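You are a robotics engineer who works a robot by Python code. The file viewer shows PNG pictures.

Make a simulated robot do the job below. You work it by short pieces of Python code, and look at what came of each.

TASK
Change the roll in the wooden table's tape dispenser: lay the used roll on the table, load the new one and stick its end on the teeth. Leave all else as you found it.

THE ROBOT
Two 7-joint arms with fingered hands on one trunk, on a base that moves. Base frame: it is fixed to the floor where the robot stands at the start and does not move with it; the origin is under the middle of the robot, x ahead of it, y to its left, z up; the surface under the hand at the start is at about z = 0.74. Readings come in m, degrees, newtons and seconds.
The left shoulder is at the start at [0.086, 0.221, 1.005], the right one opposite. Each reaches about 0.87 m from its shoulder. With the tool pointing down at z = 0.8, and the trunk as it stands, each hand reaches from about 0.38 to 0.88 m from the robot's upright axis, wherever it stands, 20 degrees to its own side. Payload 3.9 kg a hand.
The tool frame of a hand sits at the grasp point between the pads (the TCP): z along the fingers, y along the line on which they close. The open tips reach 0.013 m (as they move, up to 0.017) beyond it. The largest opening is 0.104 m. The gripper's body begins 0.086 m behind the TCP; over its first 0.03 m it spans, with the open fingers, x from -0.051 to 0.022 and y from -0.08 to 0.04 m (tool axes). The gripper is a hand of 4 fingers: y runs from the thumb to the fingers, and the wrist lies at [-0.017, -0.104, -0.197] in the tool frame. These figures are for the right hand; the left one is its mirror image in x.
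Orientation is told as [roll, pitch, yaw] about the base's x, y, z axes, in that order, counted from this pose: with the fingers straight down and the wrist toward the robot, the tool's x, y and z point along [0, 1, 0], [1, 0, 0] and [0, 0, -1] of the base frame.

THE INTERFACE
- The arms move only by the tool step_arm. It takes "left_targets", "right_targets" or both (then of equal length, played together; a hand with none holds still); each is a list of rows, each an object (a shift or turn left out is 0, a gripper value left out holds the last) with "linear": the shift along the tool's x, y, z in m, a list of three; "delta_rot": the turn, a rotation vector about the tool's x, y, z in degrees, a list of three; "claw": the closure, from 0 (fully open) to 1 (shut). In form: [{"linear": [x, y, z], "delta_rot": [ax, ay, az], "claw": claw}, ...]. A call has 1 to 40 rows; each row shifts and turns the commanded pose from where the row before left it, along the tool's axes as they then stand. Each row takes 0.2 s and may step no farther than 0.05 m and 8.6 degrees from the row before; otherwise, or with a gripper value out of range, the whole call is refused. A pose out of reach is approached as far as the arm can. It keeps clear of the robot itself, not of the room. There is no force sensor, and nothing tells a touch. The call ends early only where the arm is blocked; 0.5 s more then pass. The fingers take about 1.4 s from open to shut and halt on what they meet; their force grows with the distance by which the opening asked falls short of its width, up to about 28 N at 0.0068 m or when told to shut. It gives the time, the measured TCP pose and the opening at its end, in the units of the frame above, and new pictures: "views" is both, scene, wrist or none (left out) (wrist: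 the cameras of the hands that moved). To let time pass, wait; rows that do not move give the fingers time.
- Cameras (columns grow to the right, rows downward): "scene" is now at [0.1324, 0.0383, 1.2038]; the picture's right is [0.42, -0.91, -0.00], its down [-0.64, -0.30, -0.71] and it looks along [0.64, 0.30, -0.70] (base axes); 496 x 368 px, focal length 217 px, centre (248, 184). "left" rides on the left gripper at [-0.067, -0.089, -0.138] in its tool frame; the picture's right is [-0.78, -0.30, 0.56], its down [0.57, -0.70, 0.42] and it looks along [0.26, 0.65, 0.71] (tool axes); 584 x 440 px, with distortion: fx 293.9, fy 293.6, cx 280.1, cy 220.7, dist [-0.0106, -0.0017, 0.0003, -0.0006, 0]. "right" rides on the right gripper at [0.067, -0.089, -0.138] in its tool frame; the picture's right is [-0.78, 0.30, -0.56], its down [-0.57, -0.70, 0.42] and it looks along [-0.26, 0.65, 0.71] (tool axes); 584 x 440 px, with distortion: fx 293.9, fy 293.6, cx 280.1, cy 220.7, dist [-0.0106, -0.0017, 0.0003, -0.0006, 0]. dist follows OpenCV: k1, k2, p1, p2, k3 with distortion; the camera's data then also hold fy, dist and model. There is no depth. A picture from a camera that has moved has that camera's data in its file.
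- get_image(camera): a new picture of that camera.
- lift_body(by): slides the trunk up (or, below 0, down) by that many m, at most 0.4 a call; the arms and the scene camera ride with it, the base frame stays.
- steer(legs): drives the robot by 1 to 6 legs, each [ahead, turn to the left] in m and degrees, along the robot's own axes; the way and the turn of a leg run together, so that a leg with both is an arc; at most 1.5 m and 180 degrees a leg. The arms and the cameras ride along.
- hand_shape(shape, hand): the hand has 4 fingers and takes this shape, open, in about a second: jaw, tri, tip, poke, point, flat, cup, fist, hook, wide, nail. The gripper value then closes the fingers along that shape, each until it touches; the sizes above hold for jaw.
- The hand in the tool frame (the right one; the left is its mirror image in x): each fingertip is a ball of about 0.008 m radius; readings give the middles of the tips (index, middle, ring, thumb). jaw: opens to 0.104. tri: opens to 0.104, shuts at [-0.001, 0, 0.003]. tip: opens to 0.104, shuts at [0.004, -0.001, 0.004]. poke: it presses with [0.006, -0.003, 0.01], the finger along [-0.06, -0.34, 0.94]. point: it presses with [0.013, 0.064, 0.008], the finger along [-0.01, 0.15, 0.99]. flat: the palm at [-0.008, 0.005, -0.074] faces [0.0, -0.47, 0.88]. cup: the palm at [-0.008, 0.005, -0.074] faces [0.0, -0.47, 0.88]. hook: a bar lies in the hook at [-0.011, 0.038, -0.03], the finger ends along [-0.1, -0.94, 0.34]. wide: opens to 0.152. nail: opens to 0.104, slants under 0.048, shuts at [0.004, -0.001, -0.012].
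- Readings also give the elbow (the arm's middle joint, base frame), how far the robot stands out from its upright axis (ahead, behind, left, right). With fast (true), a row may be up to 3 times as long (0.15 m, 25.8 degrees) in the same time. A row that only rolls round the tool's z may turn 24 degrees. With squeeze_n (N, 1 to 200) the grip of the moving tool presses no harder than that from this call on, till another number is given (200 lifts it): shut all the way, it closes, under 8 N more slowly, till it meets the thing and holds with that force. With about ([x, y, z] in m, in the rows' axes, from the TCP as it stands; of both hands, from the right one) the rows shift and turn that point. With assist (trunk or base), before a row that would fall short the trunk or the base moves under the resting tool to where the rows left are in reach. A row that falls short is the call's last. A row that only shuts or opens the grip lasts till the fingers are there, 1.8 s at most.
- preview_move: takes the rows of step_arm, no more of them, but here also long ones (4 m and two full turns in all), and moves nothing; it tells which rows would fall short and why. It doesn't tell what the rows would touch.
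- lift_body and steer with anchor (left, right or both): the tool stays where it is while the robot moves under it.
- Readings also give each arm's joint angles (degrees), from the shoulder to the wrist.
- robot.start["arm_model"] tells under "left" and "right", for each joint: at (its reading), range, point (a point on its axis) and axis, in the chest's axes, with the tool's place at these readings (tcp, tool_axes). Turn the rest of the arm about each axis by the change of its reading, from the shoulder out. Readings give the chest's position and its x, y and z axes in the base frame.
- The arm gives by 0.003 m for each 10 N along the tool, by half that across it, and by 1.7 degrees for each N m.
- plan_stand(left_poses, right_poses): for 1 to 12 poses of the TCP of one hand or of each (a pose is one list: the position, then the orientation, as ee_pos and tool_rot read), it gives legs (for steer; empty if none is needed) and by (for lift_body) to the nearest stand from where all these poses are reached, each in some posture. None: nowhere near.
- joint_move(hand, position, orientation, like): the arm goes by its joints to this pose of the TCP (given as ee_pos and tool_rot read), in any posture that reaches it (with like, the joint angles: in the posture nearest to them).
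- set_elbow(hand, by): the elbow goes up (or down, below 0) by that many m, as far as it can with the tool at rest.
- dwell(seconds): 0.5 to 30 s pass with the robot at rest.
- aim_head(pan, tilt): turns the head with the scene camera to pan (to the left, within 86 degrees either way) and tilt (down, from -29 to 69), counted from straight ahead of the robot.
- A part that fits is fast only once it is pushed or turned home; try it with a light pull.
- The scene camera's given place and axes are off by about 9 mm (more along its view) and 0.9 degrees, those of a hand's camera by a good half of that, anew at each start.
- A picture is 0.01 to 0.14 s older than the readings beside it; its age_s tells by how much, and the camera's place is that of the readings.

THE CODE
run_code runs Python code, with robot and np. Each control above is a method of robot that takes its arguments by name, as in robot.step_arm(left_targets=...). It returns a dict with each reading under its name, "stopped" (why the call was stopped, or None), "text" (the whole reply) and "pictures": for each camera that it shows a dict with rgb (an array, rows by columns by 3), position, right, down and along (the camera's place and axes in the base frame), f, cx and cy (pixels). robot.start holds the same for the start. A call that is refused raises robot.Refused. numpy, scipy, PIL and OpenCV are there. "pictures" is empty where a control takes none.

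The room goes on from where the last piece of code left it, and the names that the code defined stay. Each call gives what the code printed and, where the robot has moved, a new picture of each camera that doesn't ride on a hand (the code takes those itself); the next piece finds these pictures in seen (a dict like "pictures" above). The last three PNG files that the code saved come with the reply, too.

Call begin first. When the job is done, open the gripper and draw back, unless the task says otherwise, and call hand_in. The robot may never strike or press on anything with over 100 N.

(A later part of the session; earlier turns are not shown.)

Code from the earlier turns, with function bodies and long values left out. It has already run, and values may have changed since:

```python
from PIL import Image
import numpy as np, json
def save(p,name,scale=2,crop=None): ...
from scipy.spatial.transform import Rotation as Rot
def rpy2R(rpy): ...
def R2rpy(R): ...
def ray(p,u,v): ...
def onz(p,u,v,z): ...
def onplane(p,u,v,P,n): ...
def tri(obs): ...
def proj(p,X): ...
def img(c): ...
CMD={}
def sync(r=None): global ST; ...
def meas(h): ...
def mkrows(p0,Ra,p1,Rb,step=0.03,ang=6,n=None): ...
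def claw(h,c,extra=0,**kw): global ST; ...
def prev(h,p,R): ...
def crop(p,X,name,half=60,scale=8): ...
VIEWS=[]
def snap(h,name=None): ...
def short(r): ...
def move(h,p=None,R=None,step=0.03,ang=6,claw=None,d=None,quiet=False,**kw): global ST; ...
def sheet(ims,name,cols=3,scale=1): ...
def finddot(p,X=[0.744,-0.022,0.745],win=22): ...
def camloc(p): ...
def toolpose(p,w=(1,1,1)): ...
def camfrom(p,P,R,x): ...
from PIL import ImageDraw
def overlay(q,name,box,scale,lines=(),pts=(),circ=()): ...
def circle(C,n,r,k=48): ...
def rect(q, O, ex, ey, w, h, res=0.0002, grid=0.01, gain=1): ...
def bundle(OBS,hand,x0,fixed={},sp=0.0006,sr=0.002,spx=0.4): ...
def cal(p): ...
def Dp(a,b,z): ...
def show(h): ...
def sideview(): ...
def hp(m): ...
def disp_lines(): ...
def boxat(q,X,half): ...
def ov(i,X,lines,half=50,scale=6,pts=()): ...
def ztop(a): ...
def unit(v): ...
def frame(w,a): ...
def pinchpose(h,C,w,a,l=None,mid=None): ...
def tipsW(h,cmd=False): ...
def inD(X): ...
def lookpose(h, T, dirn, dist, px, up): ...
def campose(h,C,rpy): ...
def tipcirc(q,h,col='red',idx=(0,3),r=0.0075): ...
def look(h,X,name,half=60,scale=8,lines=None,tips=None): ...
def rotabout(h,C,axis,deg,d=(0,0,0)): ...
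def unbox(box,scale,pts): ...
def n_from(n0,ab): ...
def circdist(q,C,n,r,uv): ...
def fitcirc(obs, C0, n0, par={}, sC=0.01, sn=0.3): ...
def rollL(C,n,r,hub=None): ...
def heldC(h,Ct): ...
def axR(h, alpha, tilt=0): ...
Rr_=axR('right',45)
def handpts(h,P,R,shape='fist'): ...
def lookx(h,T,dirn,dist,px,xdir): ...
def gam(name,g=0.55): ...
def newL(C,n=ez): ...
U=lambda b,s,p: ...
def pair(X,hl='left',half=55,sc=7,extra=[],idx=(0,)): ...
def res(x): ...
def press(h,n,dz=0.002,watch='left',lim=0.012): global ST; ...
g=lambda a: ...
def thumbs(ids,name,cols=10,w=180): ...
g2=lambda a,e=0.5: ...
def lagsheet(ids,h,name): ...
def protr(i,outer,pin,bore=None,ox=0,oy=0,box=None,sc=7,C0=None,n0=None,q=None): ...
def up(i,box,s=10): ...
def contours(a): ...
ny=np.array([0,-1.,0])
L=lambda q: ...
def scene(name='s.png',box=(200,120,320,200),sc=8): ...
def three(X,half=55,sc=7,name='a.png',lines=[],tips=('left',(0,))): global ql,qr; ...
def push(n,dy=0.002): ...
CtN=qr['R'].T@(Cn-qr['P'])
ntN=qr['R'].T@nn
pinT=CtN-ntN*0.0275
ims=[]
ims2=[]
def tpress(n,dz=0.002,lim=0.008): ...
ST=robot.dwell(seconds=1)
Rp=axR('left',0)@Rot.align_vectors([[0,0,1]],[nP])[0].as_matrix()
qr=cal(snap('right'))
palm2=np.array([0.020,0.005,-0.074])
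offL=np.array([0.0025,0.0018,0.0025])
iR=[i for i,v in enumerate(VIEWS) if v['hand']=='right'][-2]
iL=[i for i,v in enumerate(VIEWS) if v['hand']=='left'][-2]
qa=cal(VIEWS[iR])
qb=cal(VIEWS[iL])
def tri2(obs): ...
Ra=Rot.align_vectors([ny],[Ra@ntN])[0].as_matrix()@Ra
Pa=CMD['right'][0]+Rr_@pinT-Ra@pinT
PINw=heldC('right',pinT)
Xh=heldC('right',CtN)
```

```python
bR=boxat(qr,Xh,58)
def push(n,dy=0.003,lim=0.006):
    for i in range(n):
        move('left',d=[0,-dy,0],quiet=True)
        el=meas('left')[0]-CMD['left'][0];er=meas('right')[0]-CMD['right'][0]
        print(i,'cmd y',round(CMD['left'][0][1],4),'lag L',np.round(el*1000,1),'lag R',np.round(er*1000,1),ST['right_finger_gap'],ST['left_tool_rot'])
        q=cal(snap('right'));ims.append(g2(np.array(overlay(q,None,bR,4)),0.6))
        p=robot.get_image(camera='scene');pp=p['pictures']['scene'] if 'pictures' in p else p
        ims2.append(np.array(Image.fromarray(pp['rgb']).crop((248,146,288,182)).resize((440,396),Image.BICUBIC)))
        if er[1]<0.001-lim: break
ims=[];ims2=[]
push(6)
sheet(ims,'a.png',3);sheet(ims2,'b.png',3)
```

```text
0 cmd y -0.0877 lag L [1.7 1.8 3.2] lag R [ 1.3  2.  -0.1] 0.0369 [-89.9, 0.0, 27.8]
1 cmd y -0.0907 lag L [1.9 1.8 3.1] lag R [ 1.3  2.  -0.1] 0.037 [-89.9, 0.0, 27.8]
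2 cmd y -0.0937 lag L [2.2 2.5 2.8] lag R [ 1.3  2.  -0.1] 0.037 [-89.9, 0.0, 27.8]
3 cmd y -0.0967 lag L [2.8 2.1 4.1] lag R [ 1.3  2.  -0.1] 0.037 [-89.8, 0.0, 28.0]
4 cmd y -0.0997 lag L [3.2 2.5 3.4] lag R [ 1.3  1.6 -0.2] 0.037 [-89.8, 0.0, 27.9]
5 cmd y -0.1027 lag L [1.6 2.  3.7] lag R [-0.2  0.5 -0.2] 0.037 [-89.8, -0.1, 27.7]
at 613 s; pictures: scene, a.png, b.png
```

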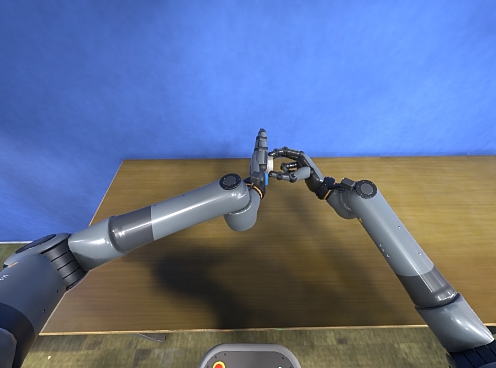

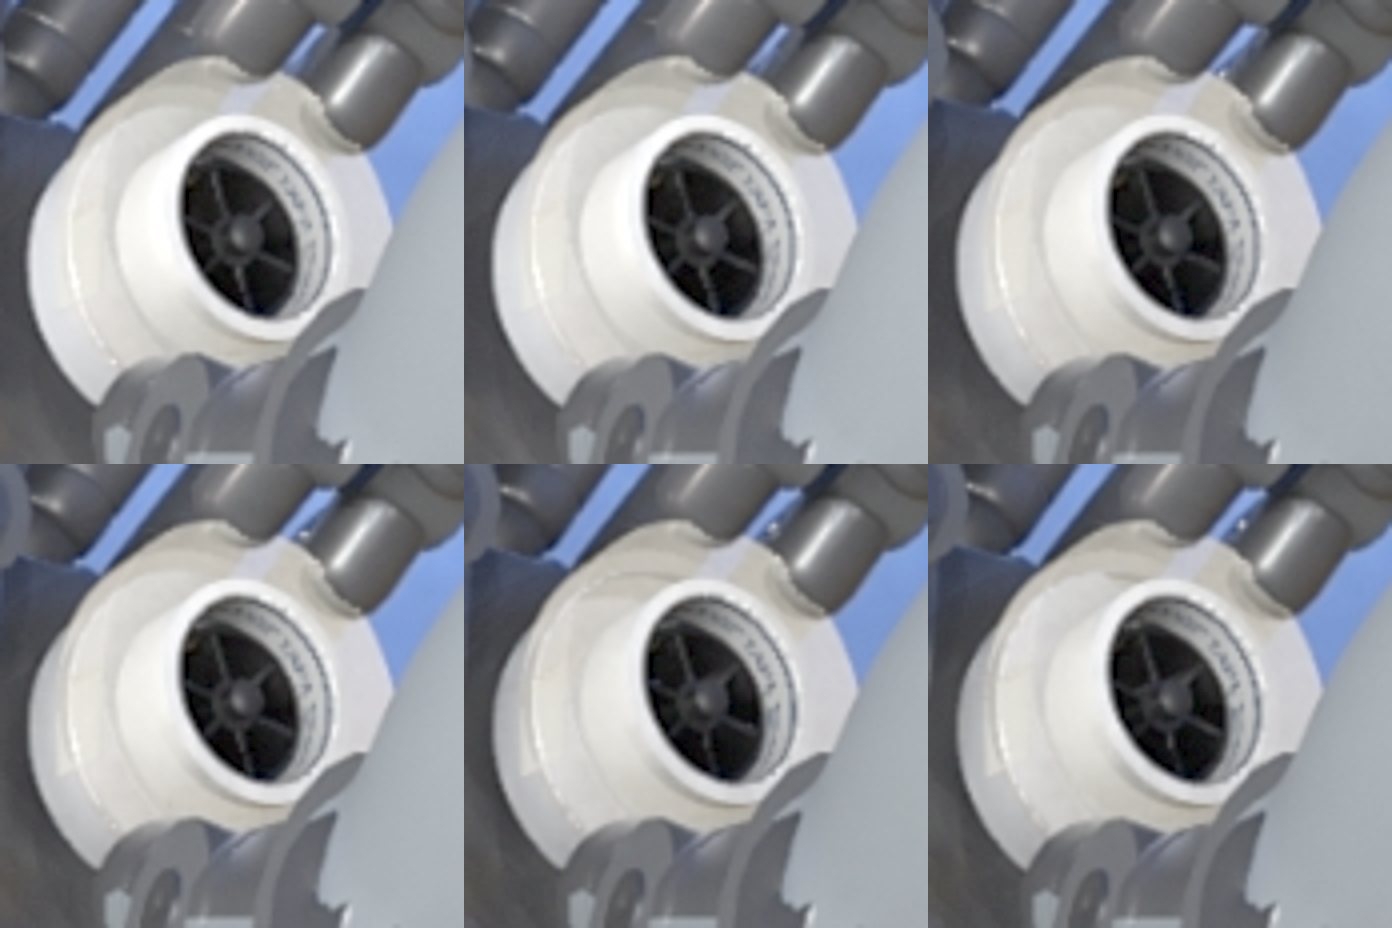

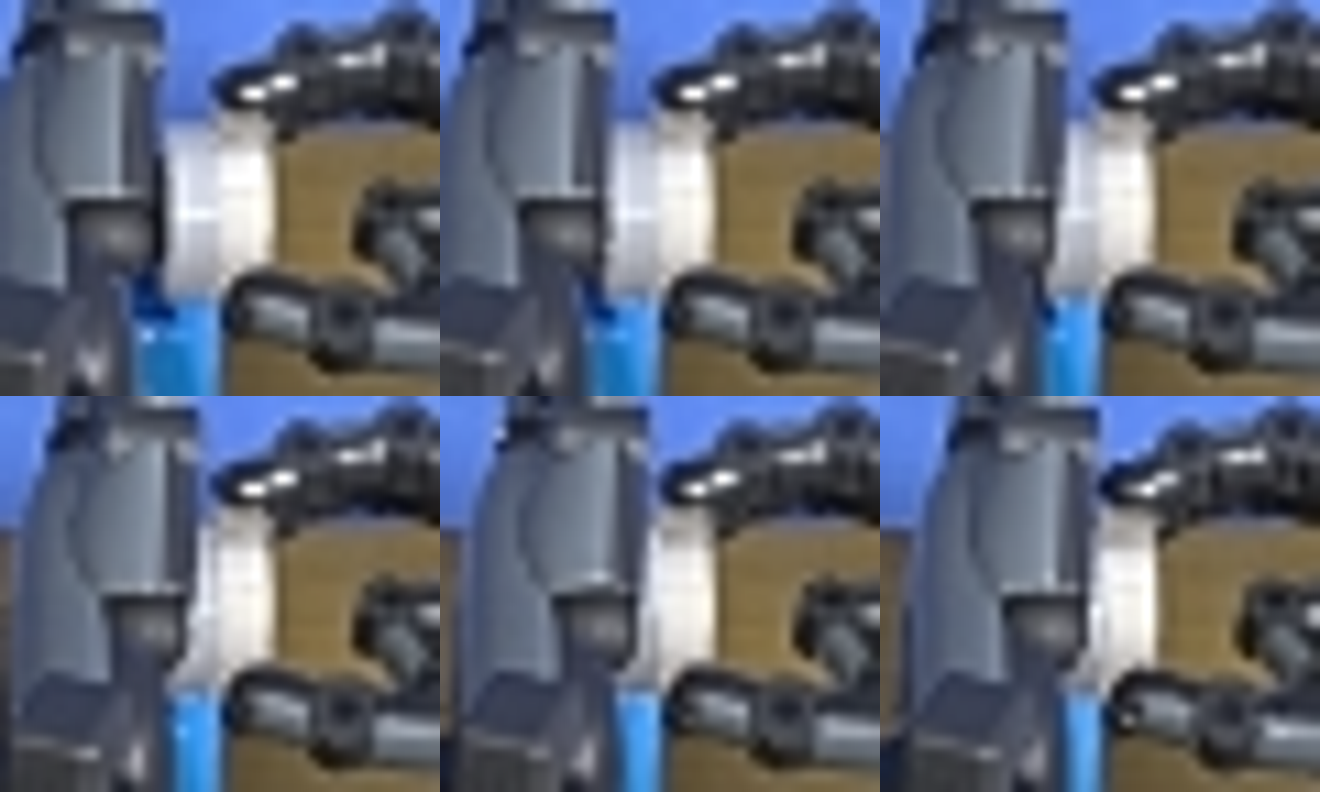

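```python
ims=[];ims2=[]
push(6,dy=0.0025,lim=0.0065)
sheet(ims,'a.png',3);sheet(ims2,'b.png',3)
```

```text
0 cmd y -0.1052 lag L [2.7 4.  2.2] lag R [-0.2  0.1 -0.3] 0.0371 [-89.7, -0.2, 27.6]
1 cmd y -0.1077 lag L [2.8 3.6 2.8] lag R [ 0.7 -1.1 -0.1] 0.0368 [-89.7, -0.1, 27.6]
2 cmd y -0.1102 lag L [2.8 5.  3.2] lag R [ 1.5 -1.9 -0.5] 0.037 [-89.7, -0.2, 27.6]
3 cmd y -0.1127 lag L [3.4 6.8 2.9] lag R [ 0.7 -2.8 -1.7] 0.0377 [-89.3, -0.3, 27.5]
4 cmd y -0.1152 lag L [4.3 8.2 1.8] lag R [ 1.4 -4.1 -1.4] 0.0374 [-89.3, -0.3, 27.6]
5 cmd y -0.1177 lag L [3.4 8.9 2.1] lag R [ 1.5 -6.2 -1.3] 0.0374 [-89.3, -0.3, 27.6]
at 617 s; pictures: scene, a.png, b.png
```

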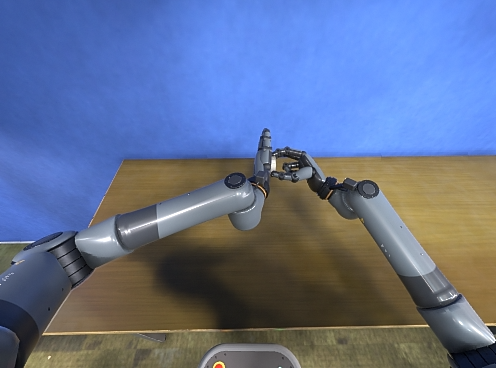

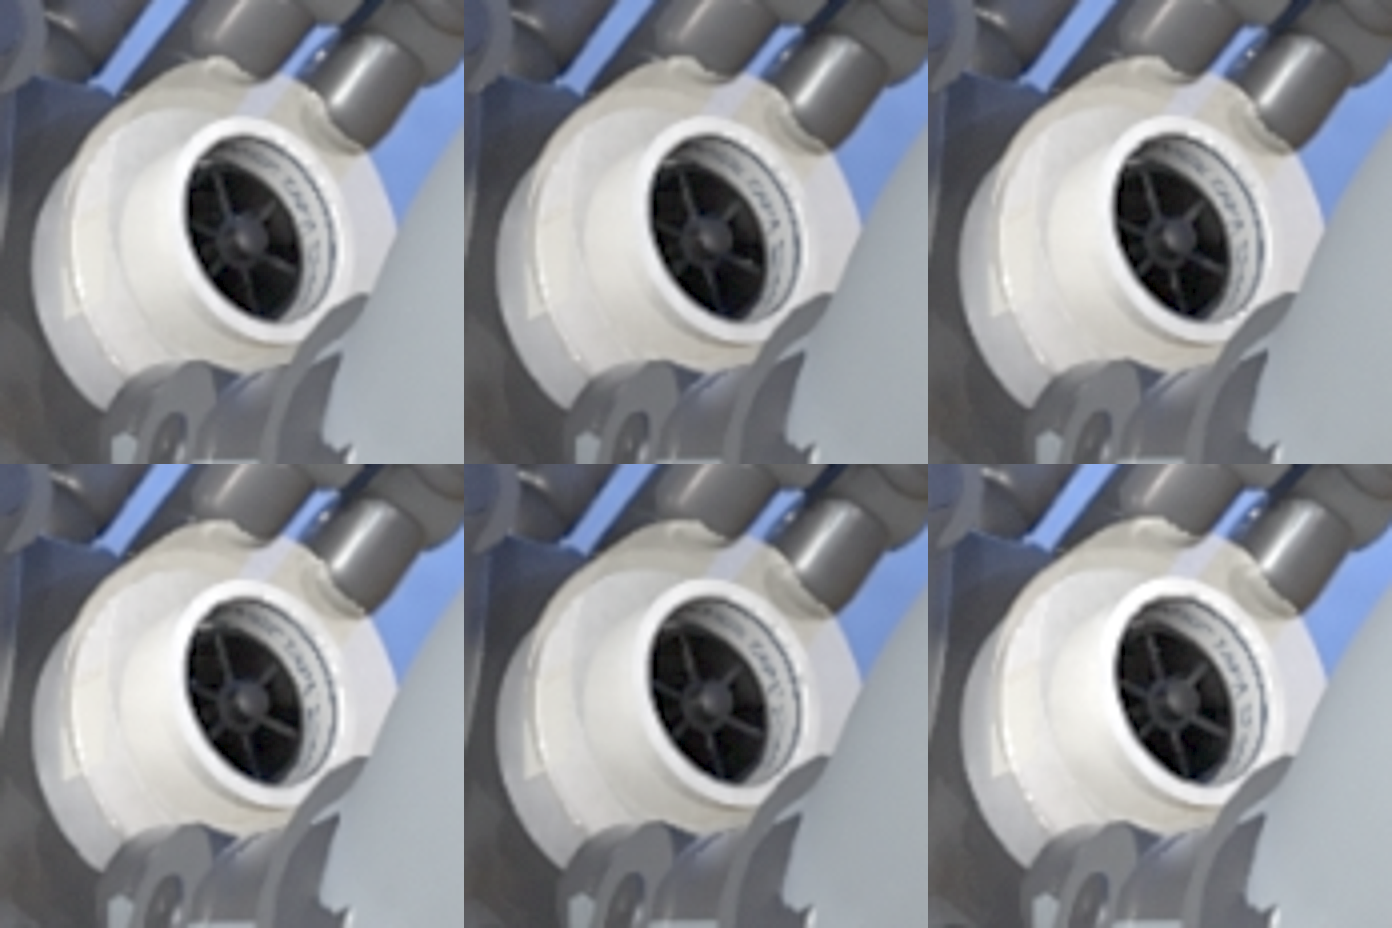

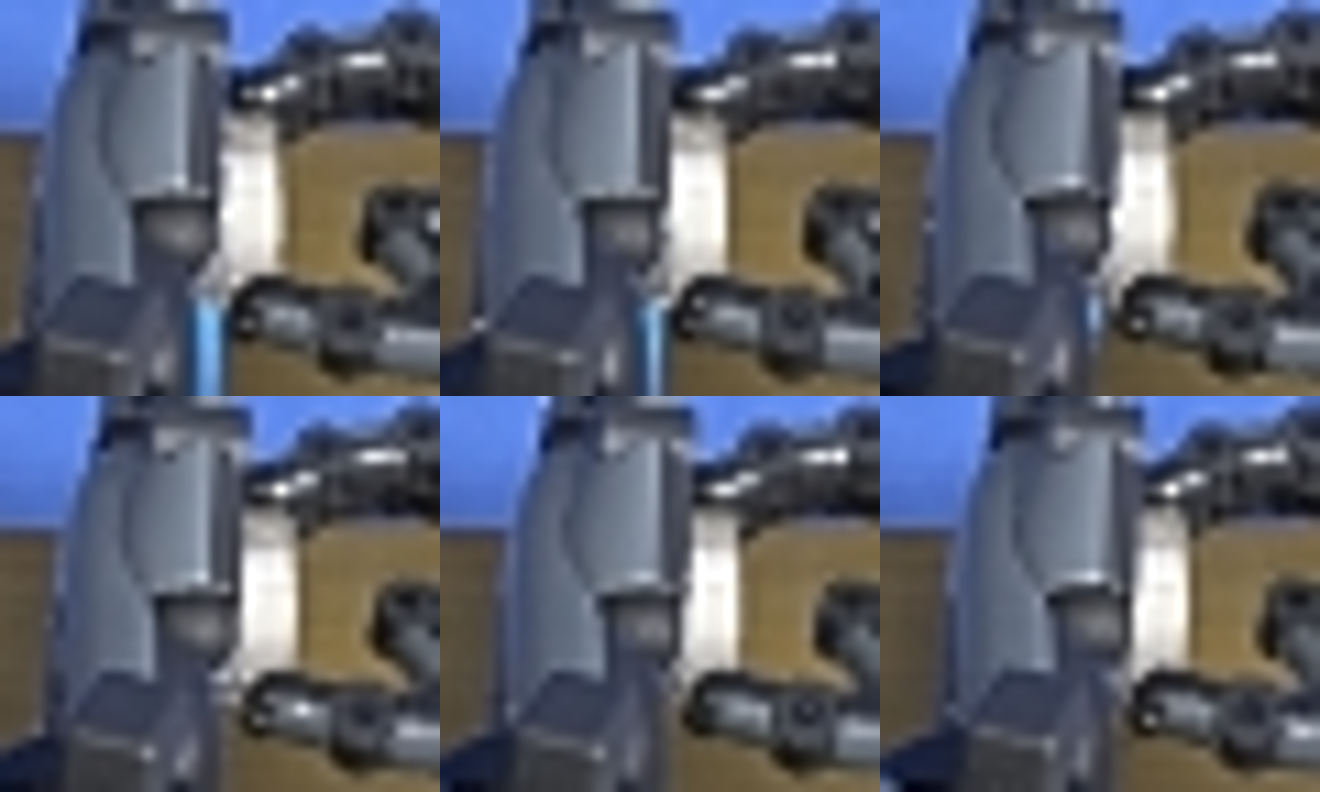

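```python
move('left',d=[0,0.018,0],step=0.005,quiet=True)
move('left',d=[0,0.05,0],step=0.015)
ims=[]
for i in (144,147,149,151,153,155,157,159,161,163,165,167,169,171,173,175,177,179,181):
    q=cal(VIEWS[i]);v=VIEWS[i-1] if VIEWS[i-1]['hand']=='left' else VIEWS[i+1]
    bx=boxat(q,np.array([0.621,-0.052,0.766]),36)
    im=Image.fromarray(g2(np.array(overlay(q,None,bx,5)),0.55));ImageDraw.Draw(im).text((3,3),f"{i} z {v['cmd'][0][2]:.4f} lag {(v['meas'][0][2]-v['cmd'][0][2])*1000:.1f}",fill='red',font_size=20);ims.append(np.array(im))
sheet(ims,'a.png',5)
ims=[]
for i in range(108,124):
    if VIEWS[i]['hand']=='left':
        q=cal(VIEWS[i]);v=VIEWS[i+1];X=q['P']+q['R']@np.array([0,0,-0.002])
        im=Image.fromarray(g2(np.array(overlay(q,None,boxat(q,X,45),5)),0.55));ImageDraw.Draw(im).text((3,3),f"{i} lagL {(VIEWS[i]['meas'][0][2]-VIEWS[i]['cmd'][0][2])*1000:.1f} lagR {np.round((v['meas'][0]-v['cmd'][0])*1000,1)}",fill='red',font_size=20);ims.append(np.array(im))
sheet(ims,'b.png',4)
```

```text
left pos [ 0.7287 -0.0483  0.9591] rpy [-89.9   0.   27.8] gap 0.0 err mm [2.2 1.4 4. ] deg 0.32 q [36.9, 44.2, -53.7, 115.0, 152.0, 41.5, -8.3] elbow [0.3885, 0.3854, 0.987] chest z 1.1467
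at 620 s; pictures: scene, a.png, b.png
```

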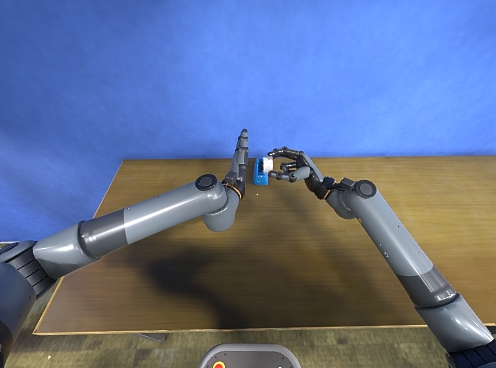

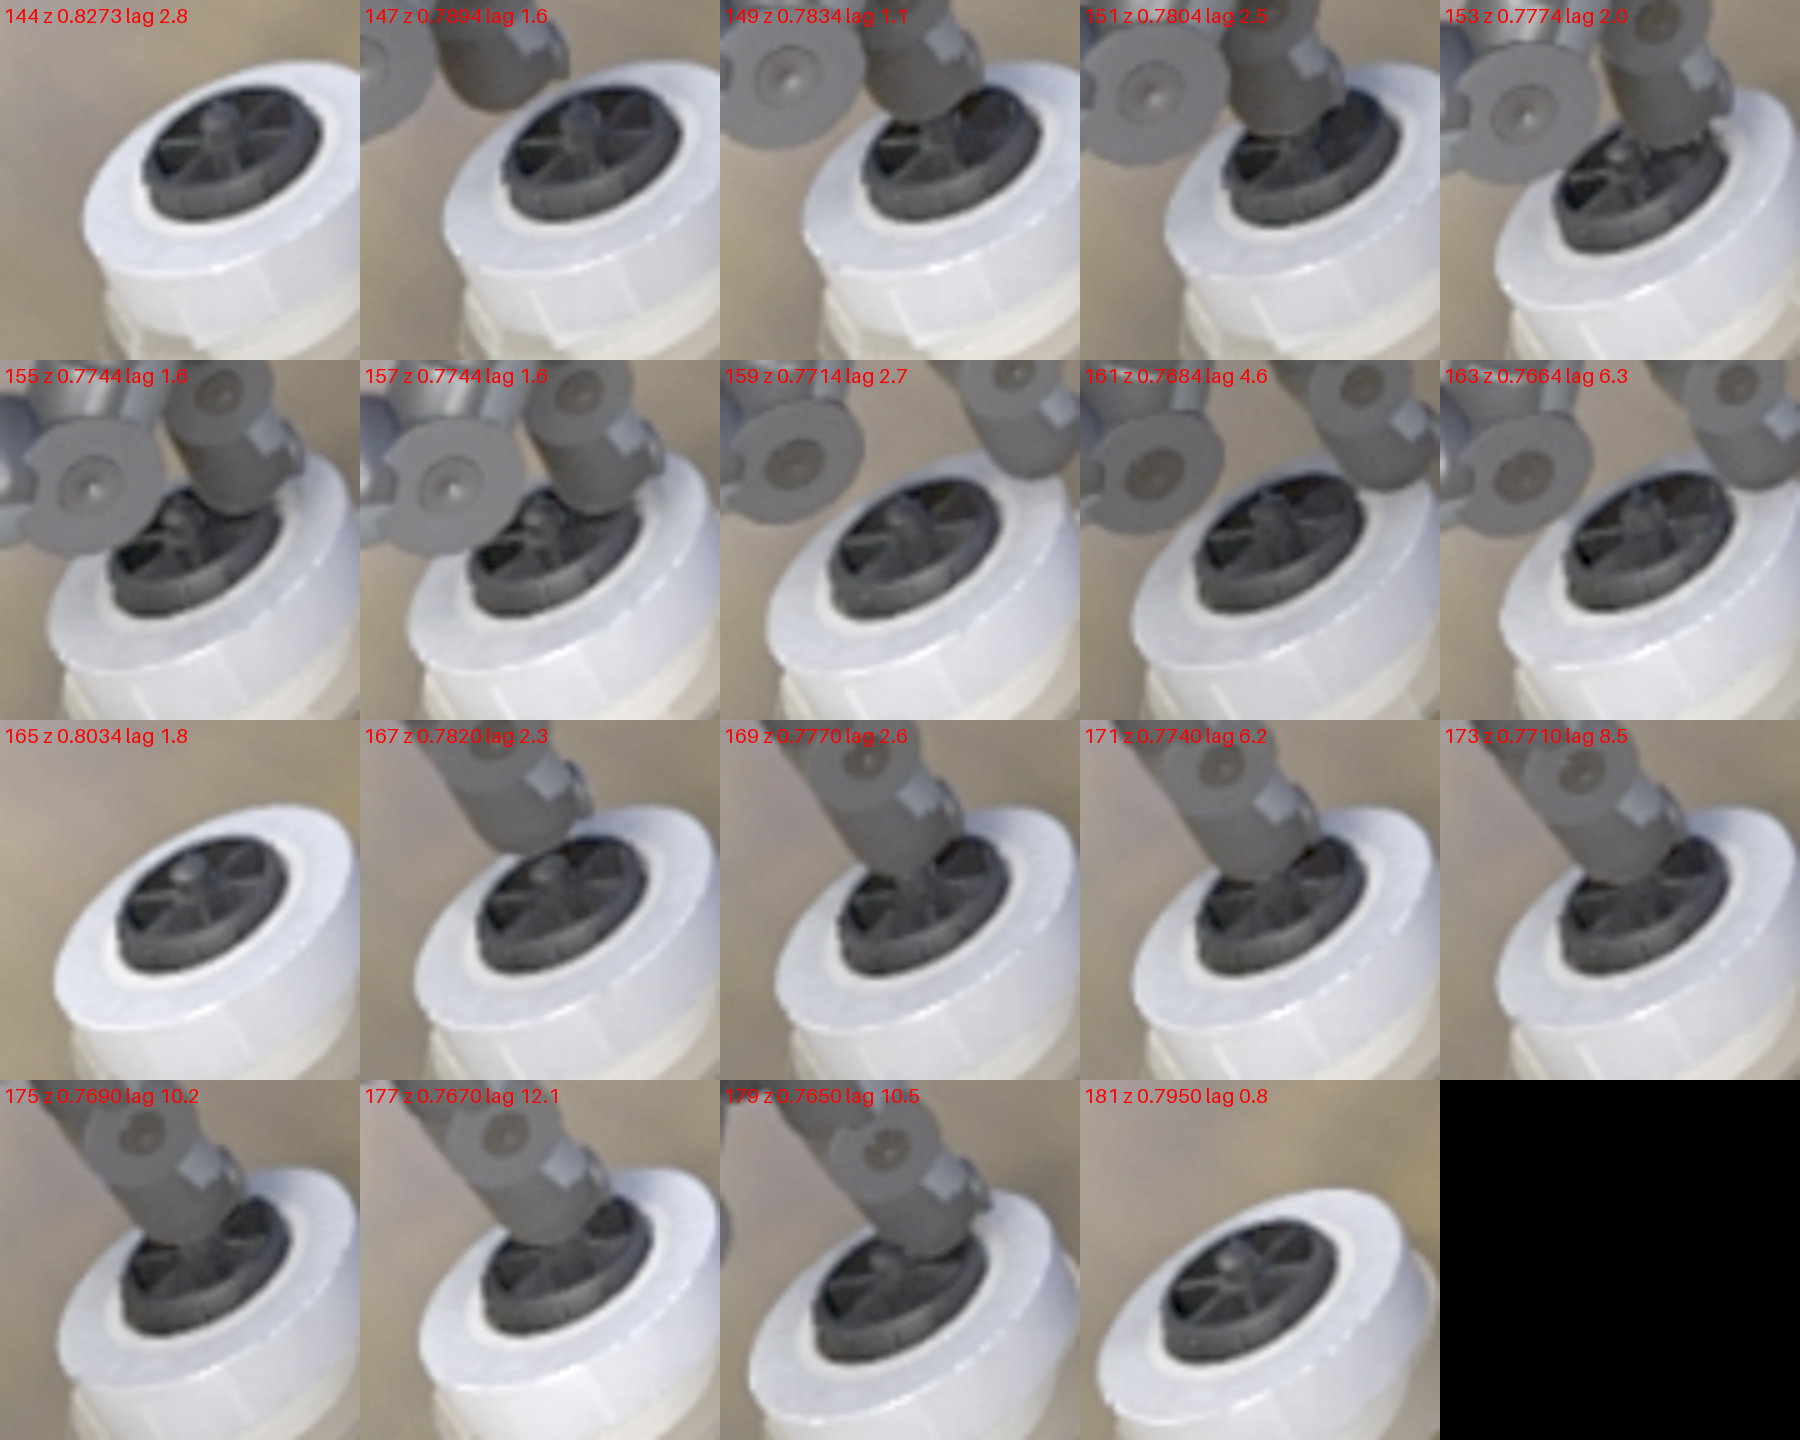

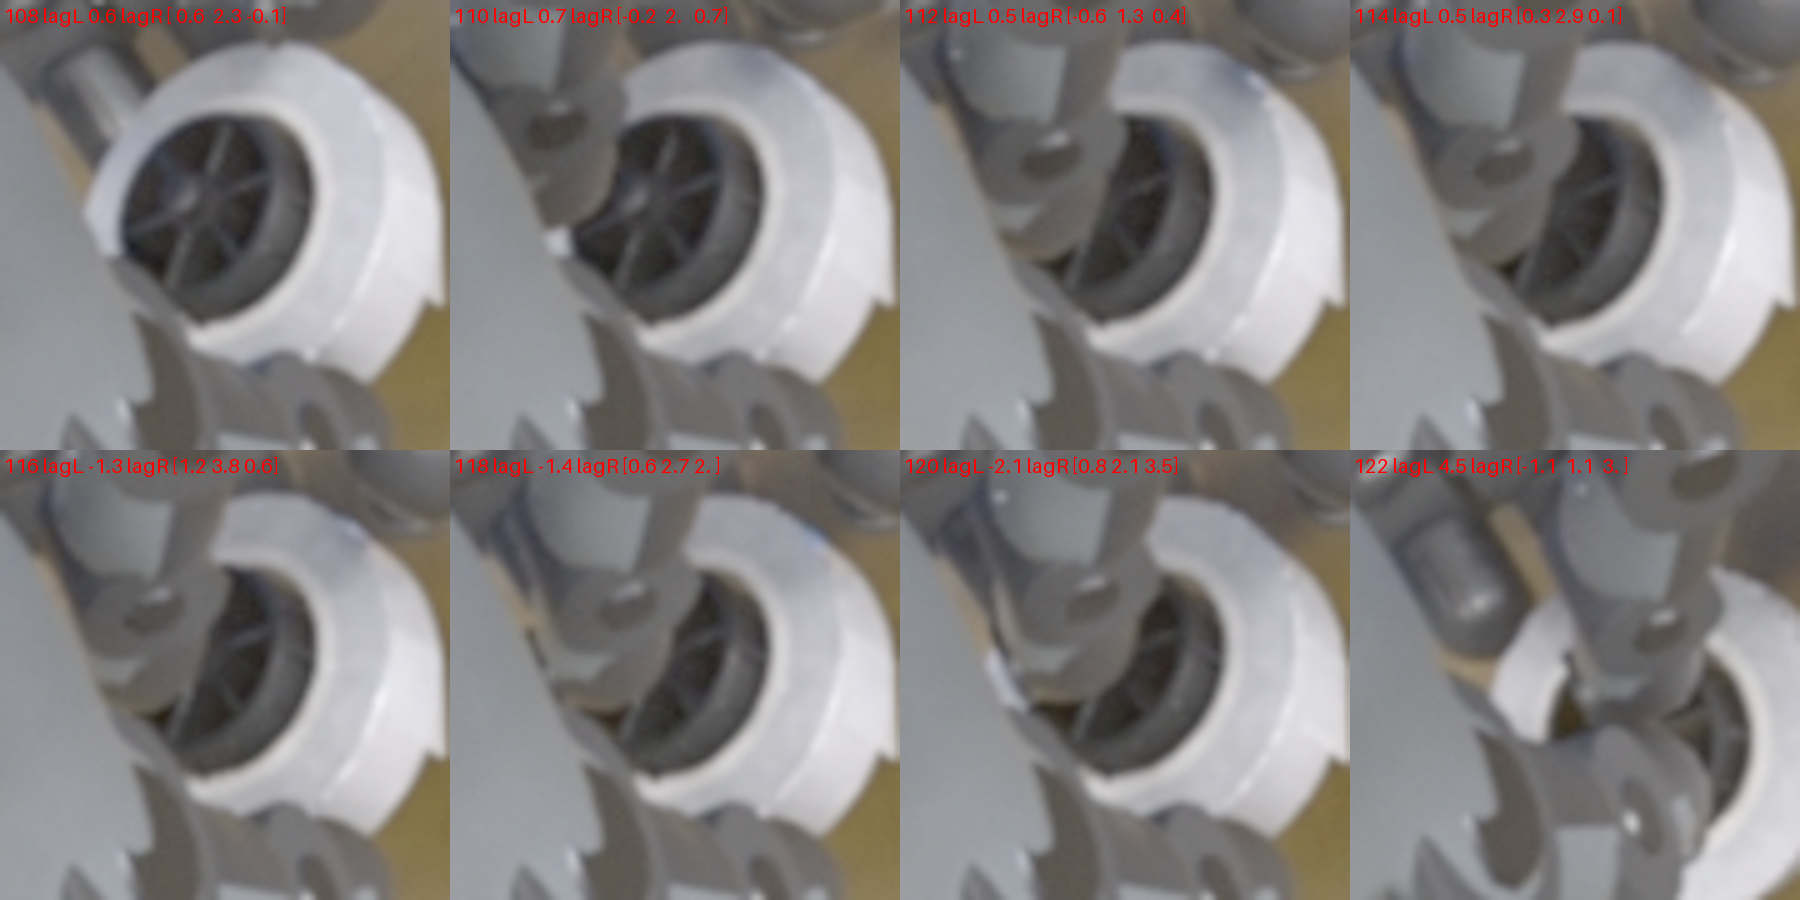

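```python
move('left',d=[0,0.06,0],step=0.03,quiet=True)
dk=unit(np.array([0.06,-0.34,0.94]))
Rk2=axR('left',-10)@Rot.align_vectors([[0,0,1]],[dk])[0].as_matrix();print(Rk2@dk,R2rpy(Rk2))
PINw=heldC('right',pinT)
move('left',PINw+[0,0.09,0],Rk2,step=0.02,ang=5)
ST=robot.hand_shape(shape='poke',hand='left');print(ST['left_fingertips'])
ST=robot.dwell(seconds=2);print(ST['left_fingertips'])
tp=np.array(ST['left_fingertips'][0])
offL=np.array([0.003,0.0018,0.003])
move('left',PINw+[0,0.022,0]-Rk2@tp-offL,Rk2,step=0.015)
print(ST['left_fingertips'][0],tipsW('left')[0],PINw)
axl=[([PINw-[0,0.02,0],PINw+[0,0.04,0]],'red')]
three(PINw+[0,0.005,0],half=60,sc=7,lines=axl);scene(box=(235,140,295,185),sc=16);
```

```text
[-0. -1.  0.] [-96.8557  -8.8002  20.0945]
left pos [0.7022 0.0663 0.9417] rpy [-96.5  -8.8  19.8] gap 0.0 err mm [2.7 2.9 2.9] deg 0.43 q [9.9, 48.9, -36.5, 117.5, 98.5, 15.9, 31.2] elbow [0.273, 0.425, 0.947] chest z 1.1468 
[[-0.0061, -0.0046, 0.0024], [0.0111, -0.0032, -0.041], [0.03, -0.0072, -0.0485], [-0.0189, 0.0027, -0.0323]]
[[-0.006, -0.0126, -0.0016], [0.0112, -0.0026, -0.0461], [0.0305, -0.0065, -0.0533], [-0.0175, -0.0022, -0.0334]]
left pos [ 0.7114 -0.003   0.9339] rpy [-96.5  -8.9  20. ] gap 0.0 err mm [1.6 1.  1.9] deg 0.37 q [17.6, 41.5, -43.0, 112.9, 110.5, 19.5, 16.0] elbow [0.3111, 0.3901, 0.9348] chest z 1.1468 
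[-0.006, -0.0126, -0.0016] [ 0.6981 -0.0054  0.9377] [ 0.6995 -0.0266  0.9388]
at 626 s; pictures: scene, a.png, s.png
```

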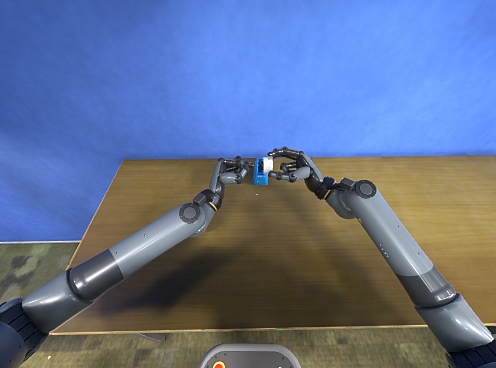

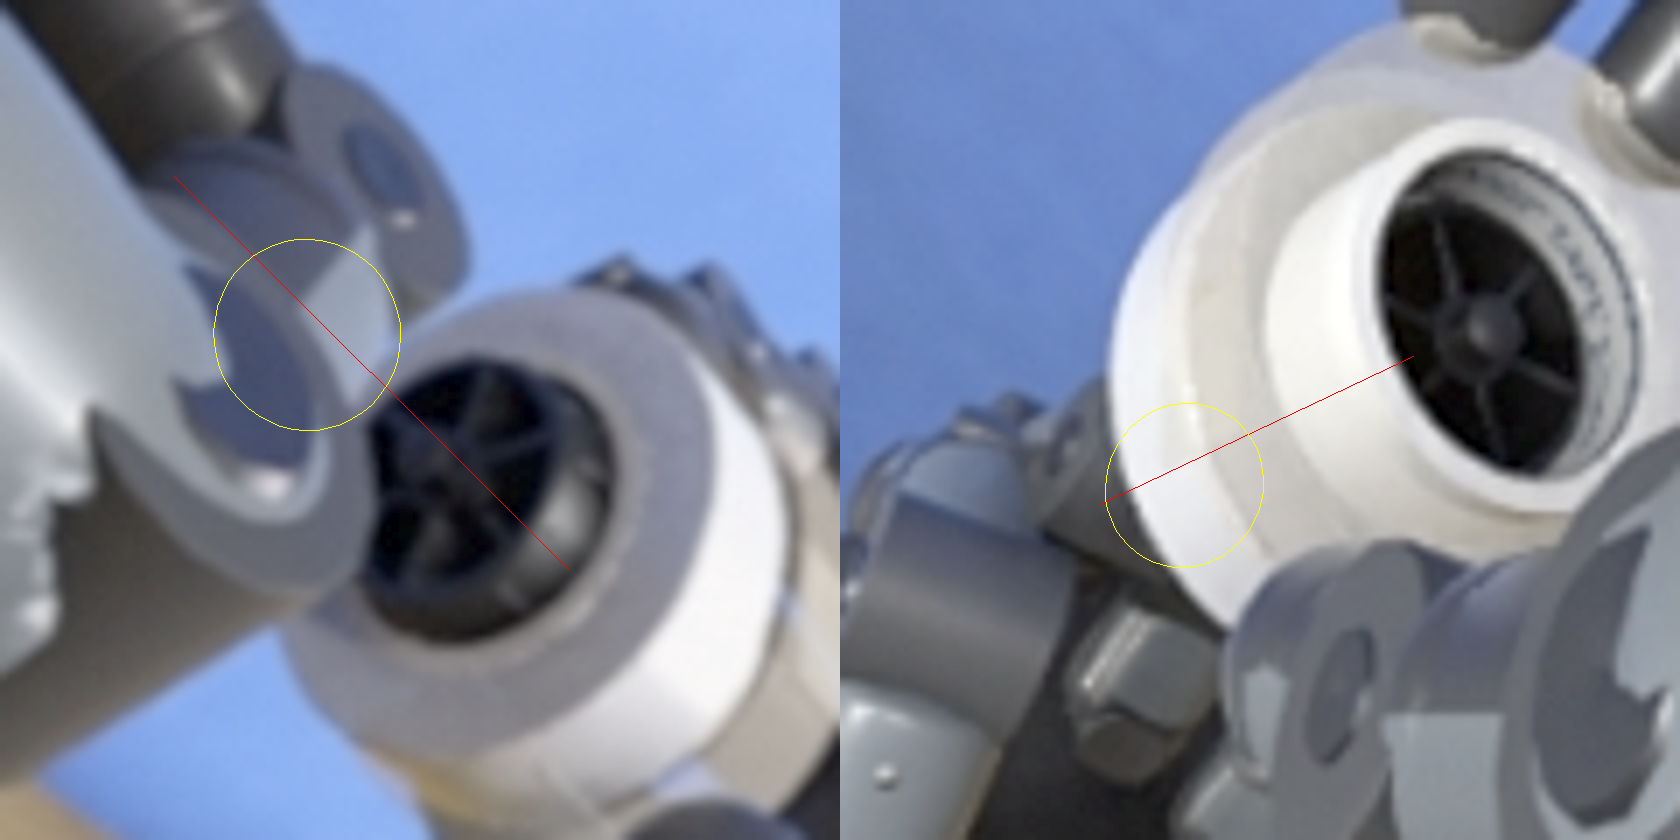

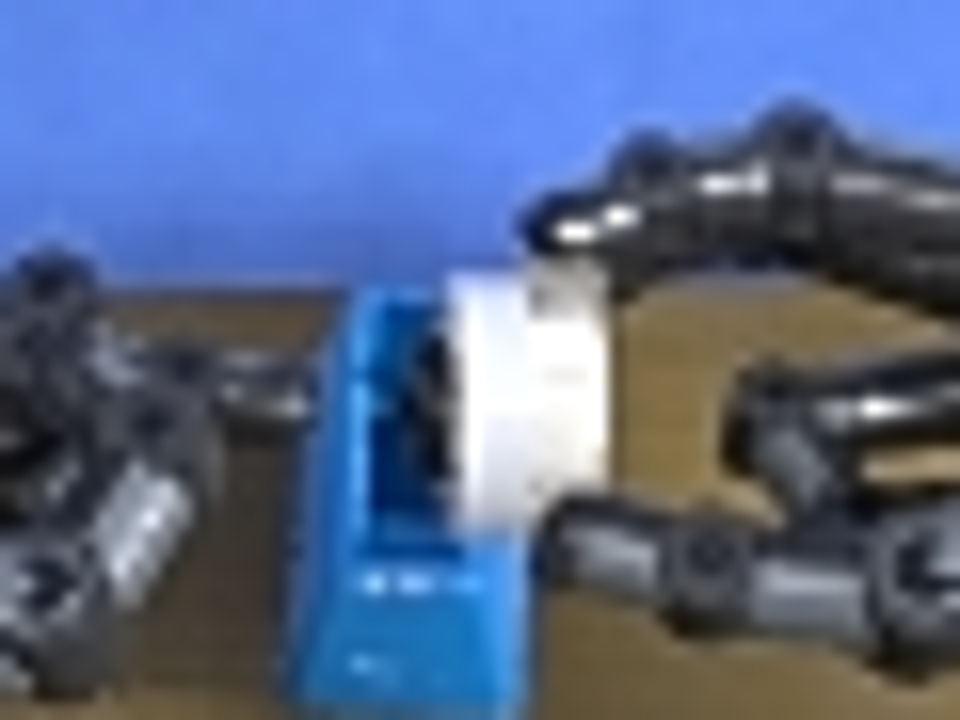

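```python
move('left',d=[0,0.025,0],quiet=True)
for c in (0.3,0.0,1.0,0.0):
    claw('left',c,extra=6,squeeze_n=200)
```

```text
left gap 0.0 tips [[-0.006, -0.0126, -0.0016], [0.0112, -0.0026, -0.0461], [0.0305, -0.0065, -0.0533], [-0.017, -0.0025, -0.0354]] None
left gap 0.0 tips [[-0.006, -0.0126, -0.0016], [0.0112, -0.0026, -0.0461], [0.0305, -0.0065, -0.0533], [-0.017, -0.0025, -0.0354]] None
left gap 0.0 tips [[-0.006, -0.0126, -0.0016], [0.0112, -0.0026, -0.0461], [0.0305, -0.0065, -0.0533], [-0.017, -0.0025, -0.0354]] None
left gap 0.0 tips [[-0.006, -0.0126, -0.0016], [0.0112, -0.0026, -0.0461], [0.0305, -0.0065, -0.0533], [-0.017, -0.0025, -0.0354]] None
at 649 s; pictures: scene
```

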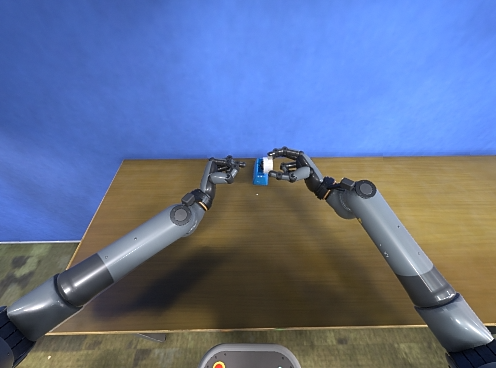

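```python
yR=Ra[:,1]
move('left',PINw+yR*0.017+[0,0.012,0]-Rk2@tp-np.array([0.002,0.001,0.002]),Rk2,step=0.015)
for i in range(9):
    move('left',d=[0,-0.002,0],quiet=True)
    er=meas('right')[0]-CMD['right'][0];t=np.array(ST['left_fingertips'][0])
    print(i,np.round(er*1000,1),t,np.round(tipsW('left')[0]-PINw,4))
    if np.linalg.norm(t-tp)>0.003 or er[1]<-0.0005: break
scene(box=(235,140,295,185),sc=16);
```

```text
left pos [ 0.7289 -0.0099  0.9399] rpy [-96.8  -8.9  19.9] gap 0.0 err mm [1.3 3.6 4. ] deg 0.22 q [20.8, 39.8, -43.3, 109.8, 112.5, 19.0, 15.2] elbow [0.3245, 0.3849, 0.9369] chest z 1.1468 
0 [ 1.   2.3 -0.2] [-0.006  -0.0126 -0.0016] [0.0167 0.0113 0.004 ]
1 [ 1.   2.3 -0.2] [-0.006  -0.0126 -0.0016] [0.0158 0.0092 0.0041]
2 [ 1.   2.3 -0.2] [-0.006  -0.0126 -0.0016] [0.0161 0.0073 0.0047]
3 [ 1.   2.2 -0.3] [-0.006  -0.0126 -0.0016] [0.0173 0.0043 0.0047]
4 [ 1.   2.3 -0.2] [-0.006  -0.0126 -0.0016] [0.0176 0.0015 0.0036]
5 [ 1.   2.1 -0.3] [-0.0063 -0.0113 -0.0022] [0.0172 0.0008 0.005 ]
6 [0.6 1.  0.1] [-0.0063 -0.0113 -0.0022] [ 0.0171 -0.      0.0046]
7 [ 1.7  0.2 -1.1] [-0.0061 -0.0071  0.0006] [ 0.0216 -0.0024  0.0048]
at 656 s; pictures: scene, s.png
```

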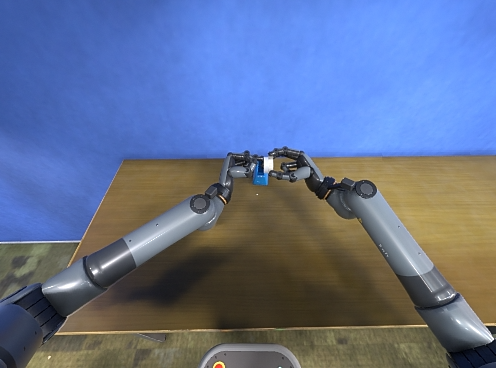

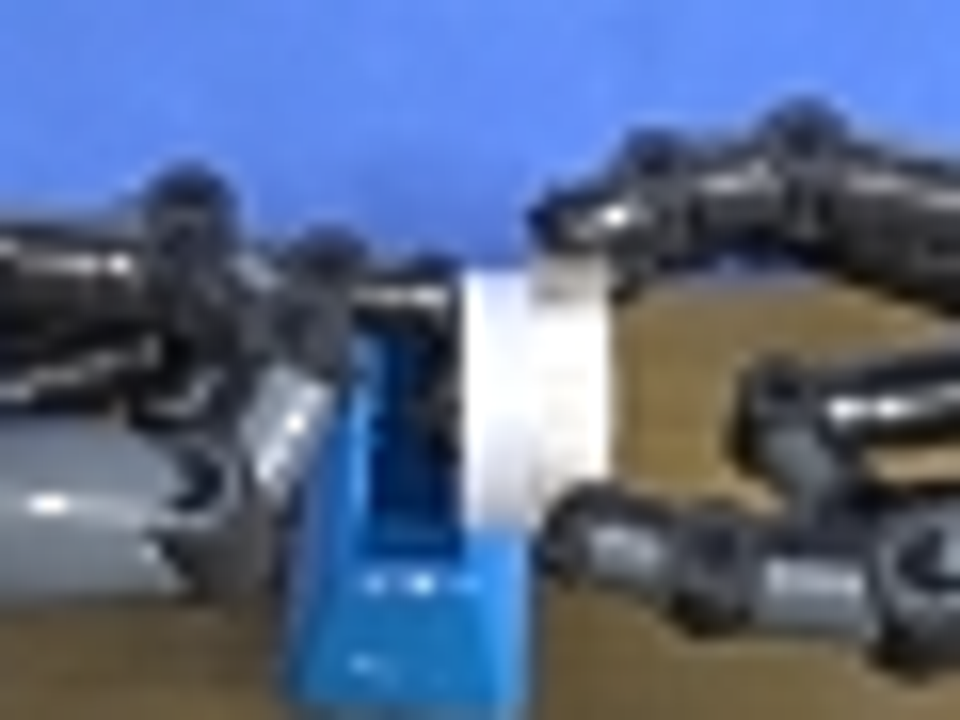

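```python
move('left',d=[0,0.022,0],step=0.008,quiet=True)
ST=robot.dwell(seconds=1.5);tp=np.array(ST['left_fingertips'][0]);print(ST['left_fingertips'])
PINw=heldC('right',pinT)
move('left',PINw+[-0.003,0.016,-0.0005]-Rk2@tp-np.array([0.002,0.0015,0.003]),Rk2,step=0.01)
print(ST['left_fingertips'][0],tipsW('left')[0],PINw)
axl=[([PINw-[0,0.02,0],PINw+[0,0.04,0]],'red')]
three(PINw+[0,0.005,0],half=60,sc=7,lines=axl);scene(box=(235,140,295,185),sc=16);
```

```text
[[-0.0072, -0.0007, 0.0028], [0.0112, -0.0026, -0.0461], [0.0305, -0.0065, -0.0533], [-0.0067, -0.003, -0.04]]
left pos [ 0.6977 -0.0102  0.9297] rpy [-96.7  -8.8  20. ] gap 0.0 err mm [1.3 0.4 3. ] deg 0.17 q [16.0, 41.1, -43.7, 114.5, 110.0, 20.4, 14.8] elbow [0.3007, 0.3941, 0.932] chest z 1.1468 
[-0.0072, -0.0007, 0.0028] [ 0.6966 -0.0127  0.937 ] [ 0.7004 -0.0275  0.9375]
at 660 s; pictures: scene, a.png, s.png
```

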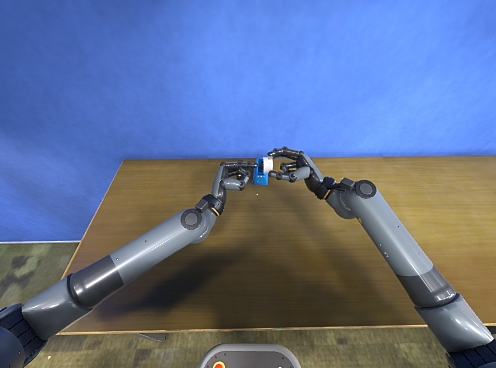

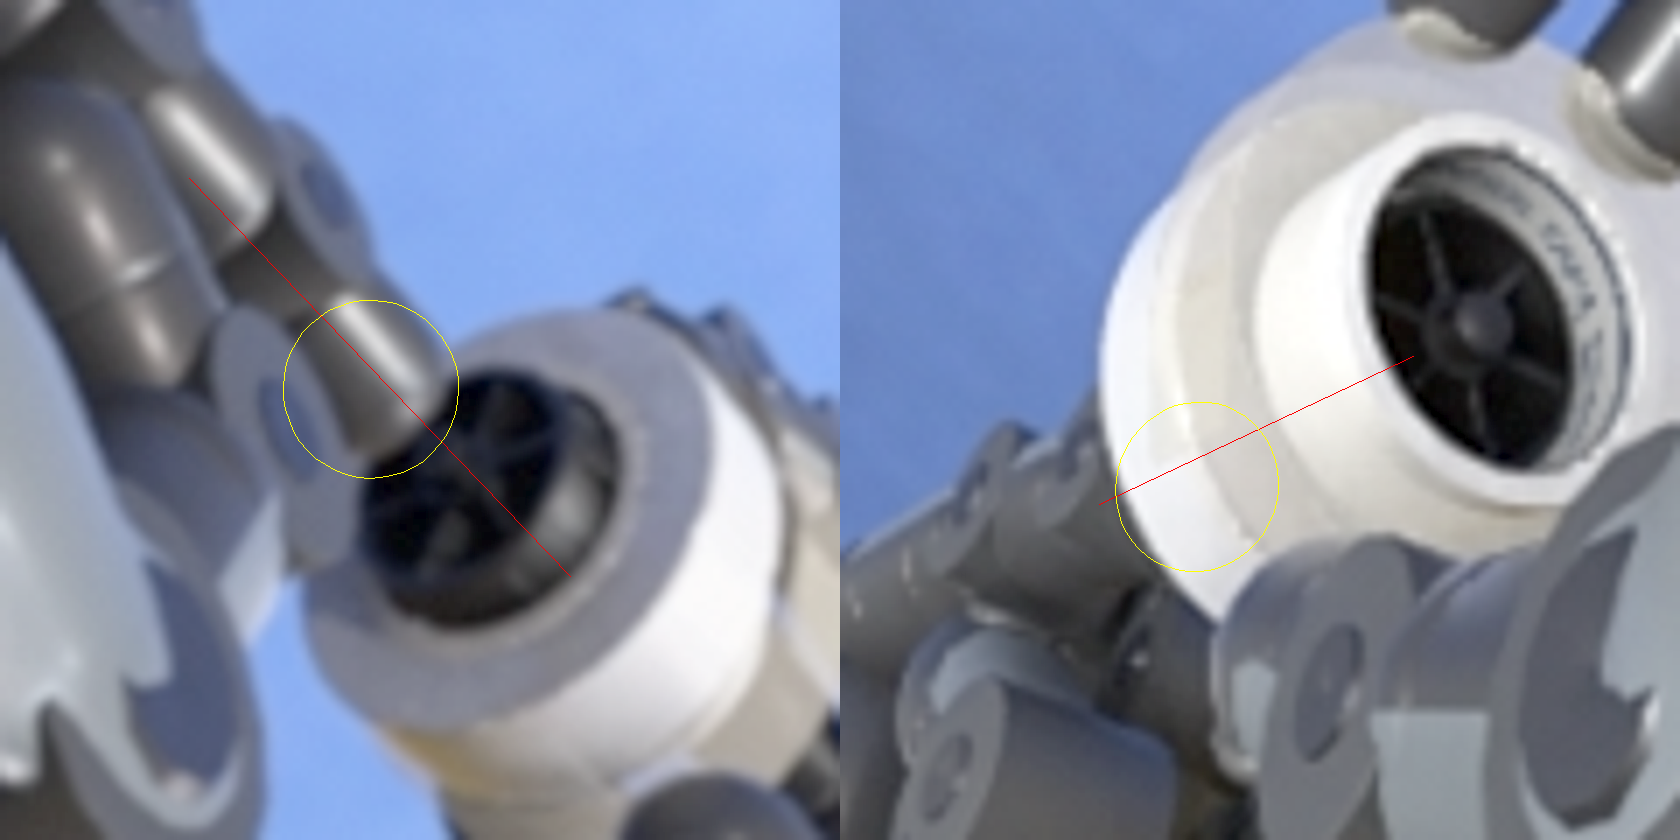

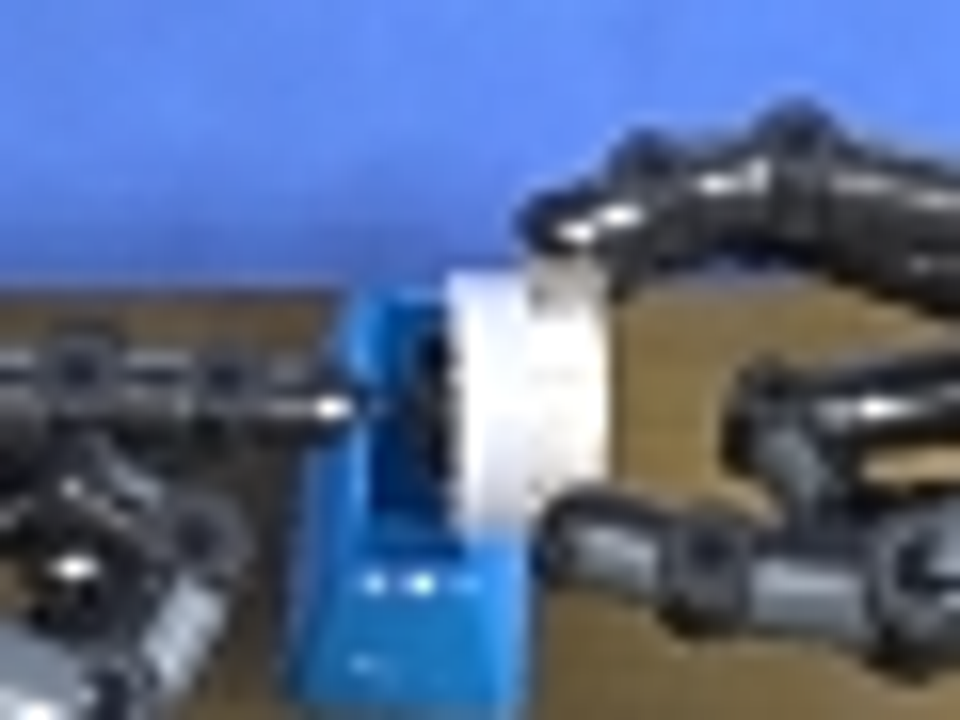

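```python
move('left',d=[0,-0.004,-0.001],quiet=True)
bR=boxat(qr,heldC('right',CtN),58)
ims=[];ims2=[]
push(6,dy=0.002,lim=0.006)
print(ST['left_fingertips'][0])
sheet(ims,'a.png',3);sheet(ims2,'b.png',3)
```

```text
0 cmd y -0.0166 lag L [1.2 1.1 3.2] lag R [ 2.   1.2 -1.5] 0.0372 [-96.7, -8.8, 20.0]
1 cmd y -0.0186 lag L [2.2 1.2 1.5] lag R [ 0.3  0.9 -0.9] 0.0378 [-96.7, -8.8, 20.0]
2 cmd y -0.0206 lag L [1.5 1.8 2.6] lag R [ 1.4 -0.6  0.3] 0.0373 [-96.7, -8.7, 20.0]
3 cmd y -0.0226 lag L [2.3 2.6 3.9] lag R [ 1.2 -1.  -0.1] 0.0372 [-96.9, -8.7, 20.0]
4 cmd y -0.0246 lag L [3.7 4.2 3.1] lag R [ 0.6 -2.3 -0.9] 0.0374 [-96.9, -8.7, 20.0]
5 cmd y -0.0266 lag L [4.6 5.5 2.9] lag R [ 0.2 -2.6 -1.3] 0.0373 [-96.8, -8.7, 20.2]
[-0.0062, -0.0043, 0.001]
at 665 s; pictures: scene, a.png, b.png
```

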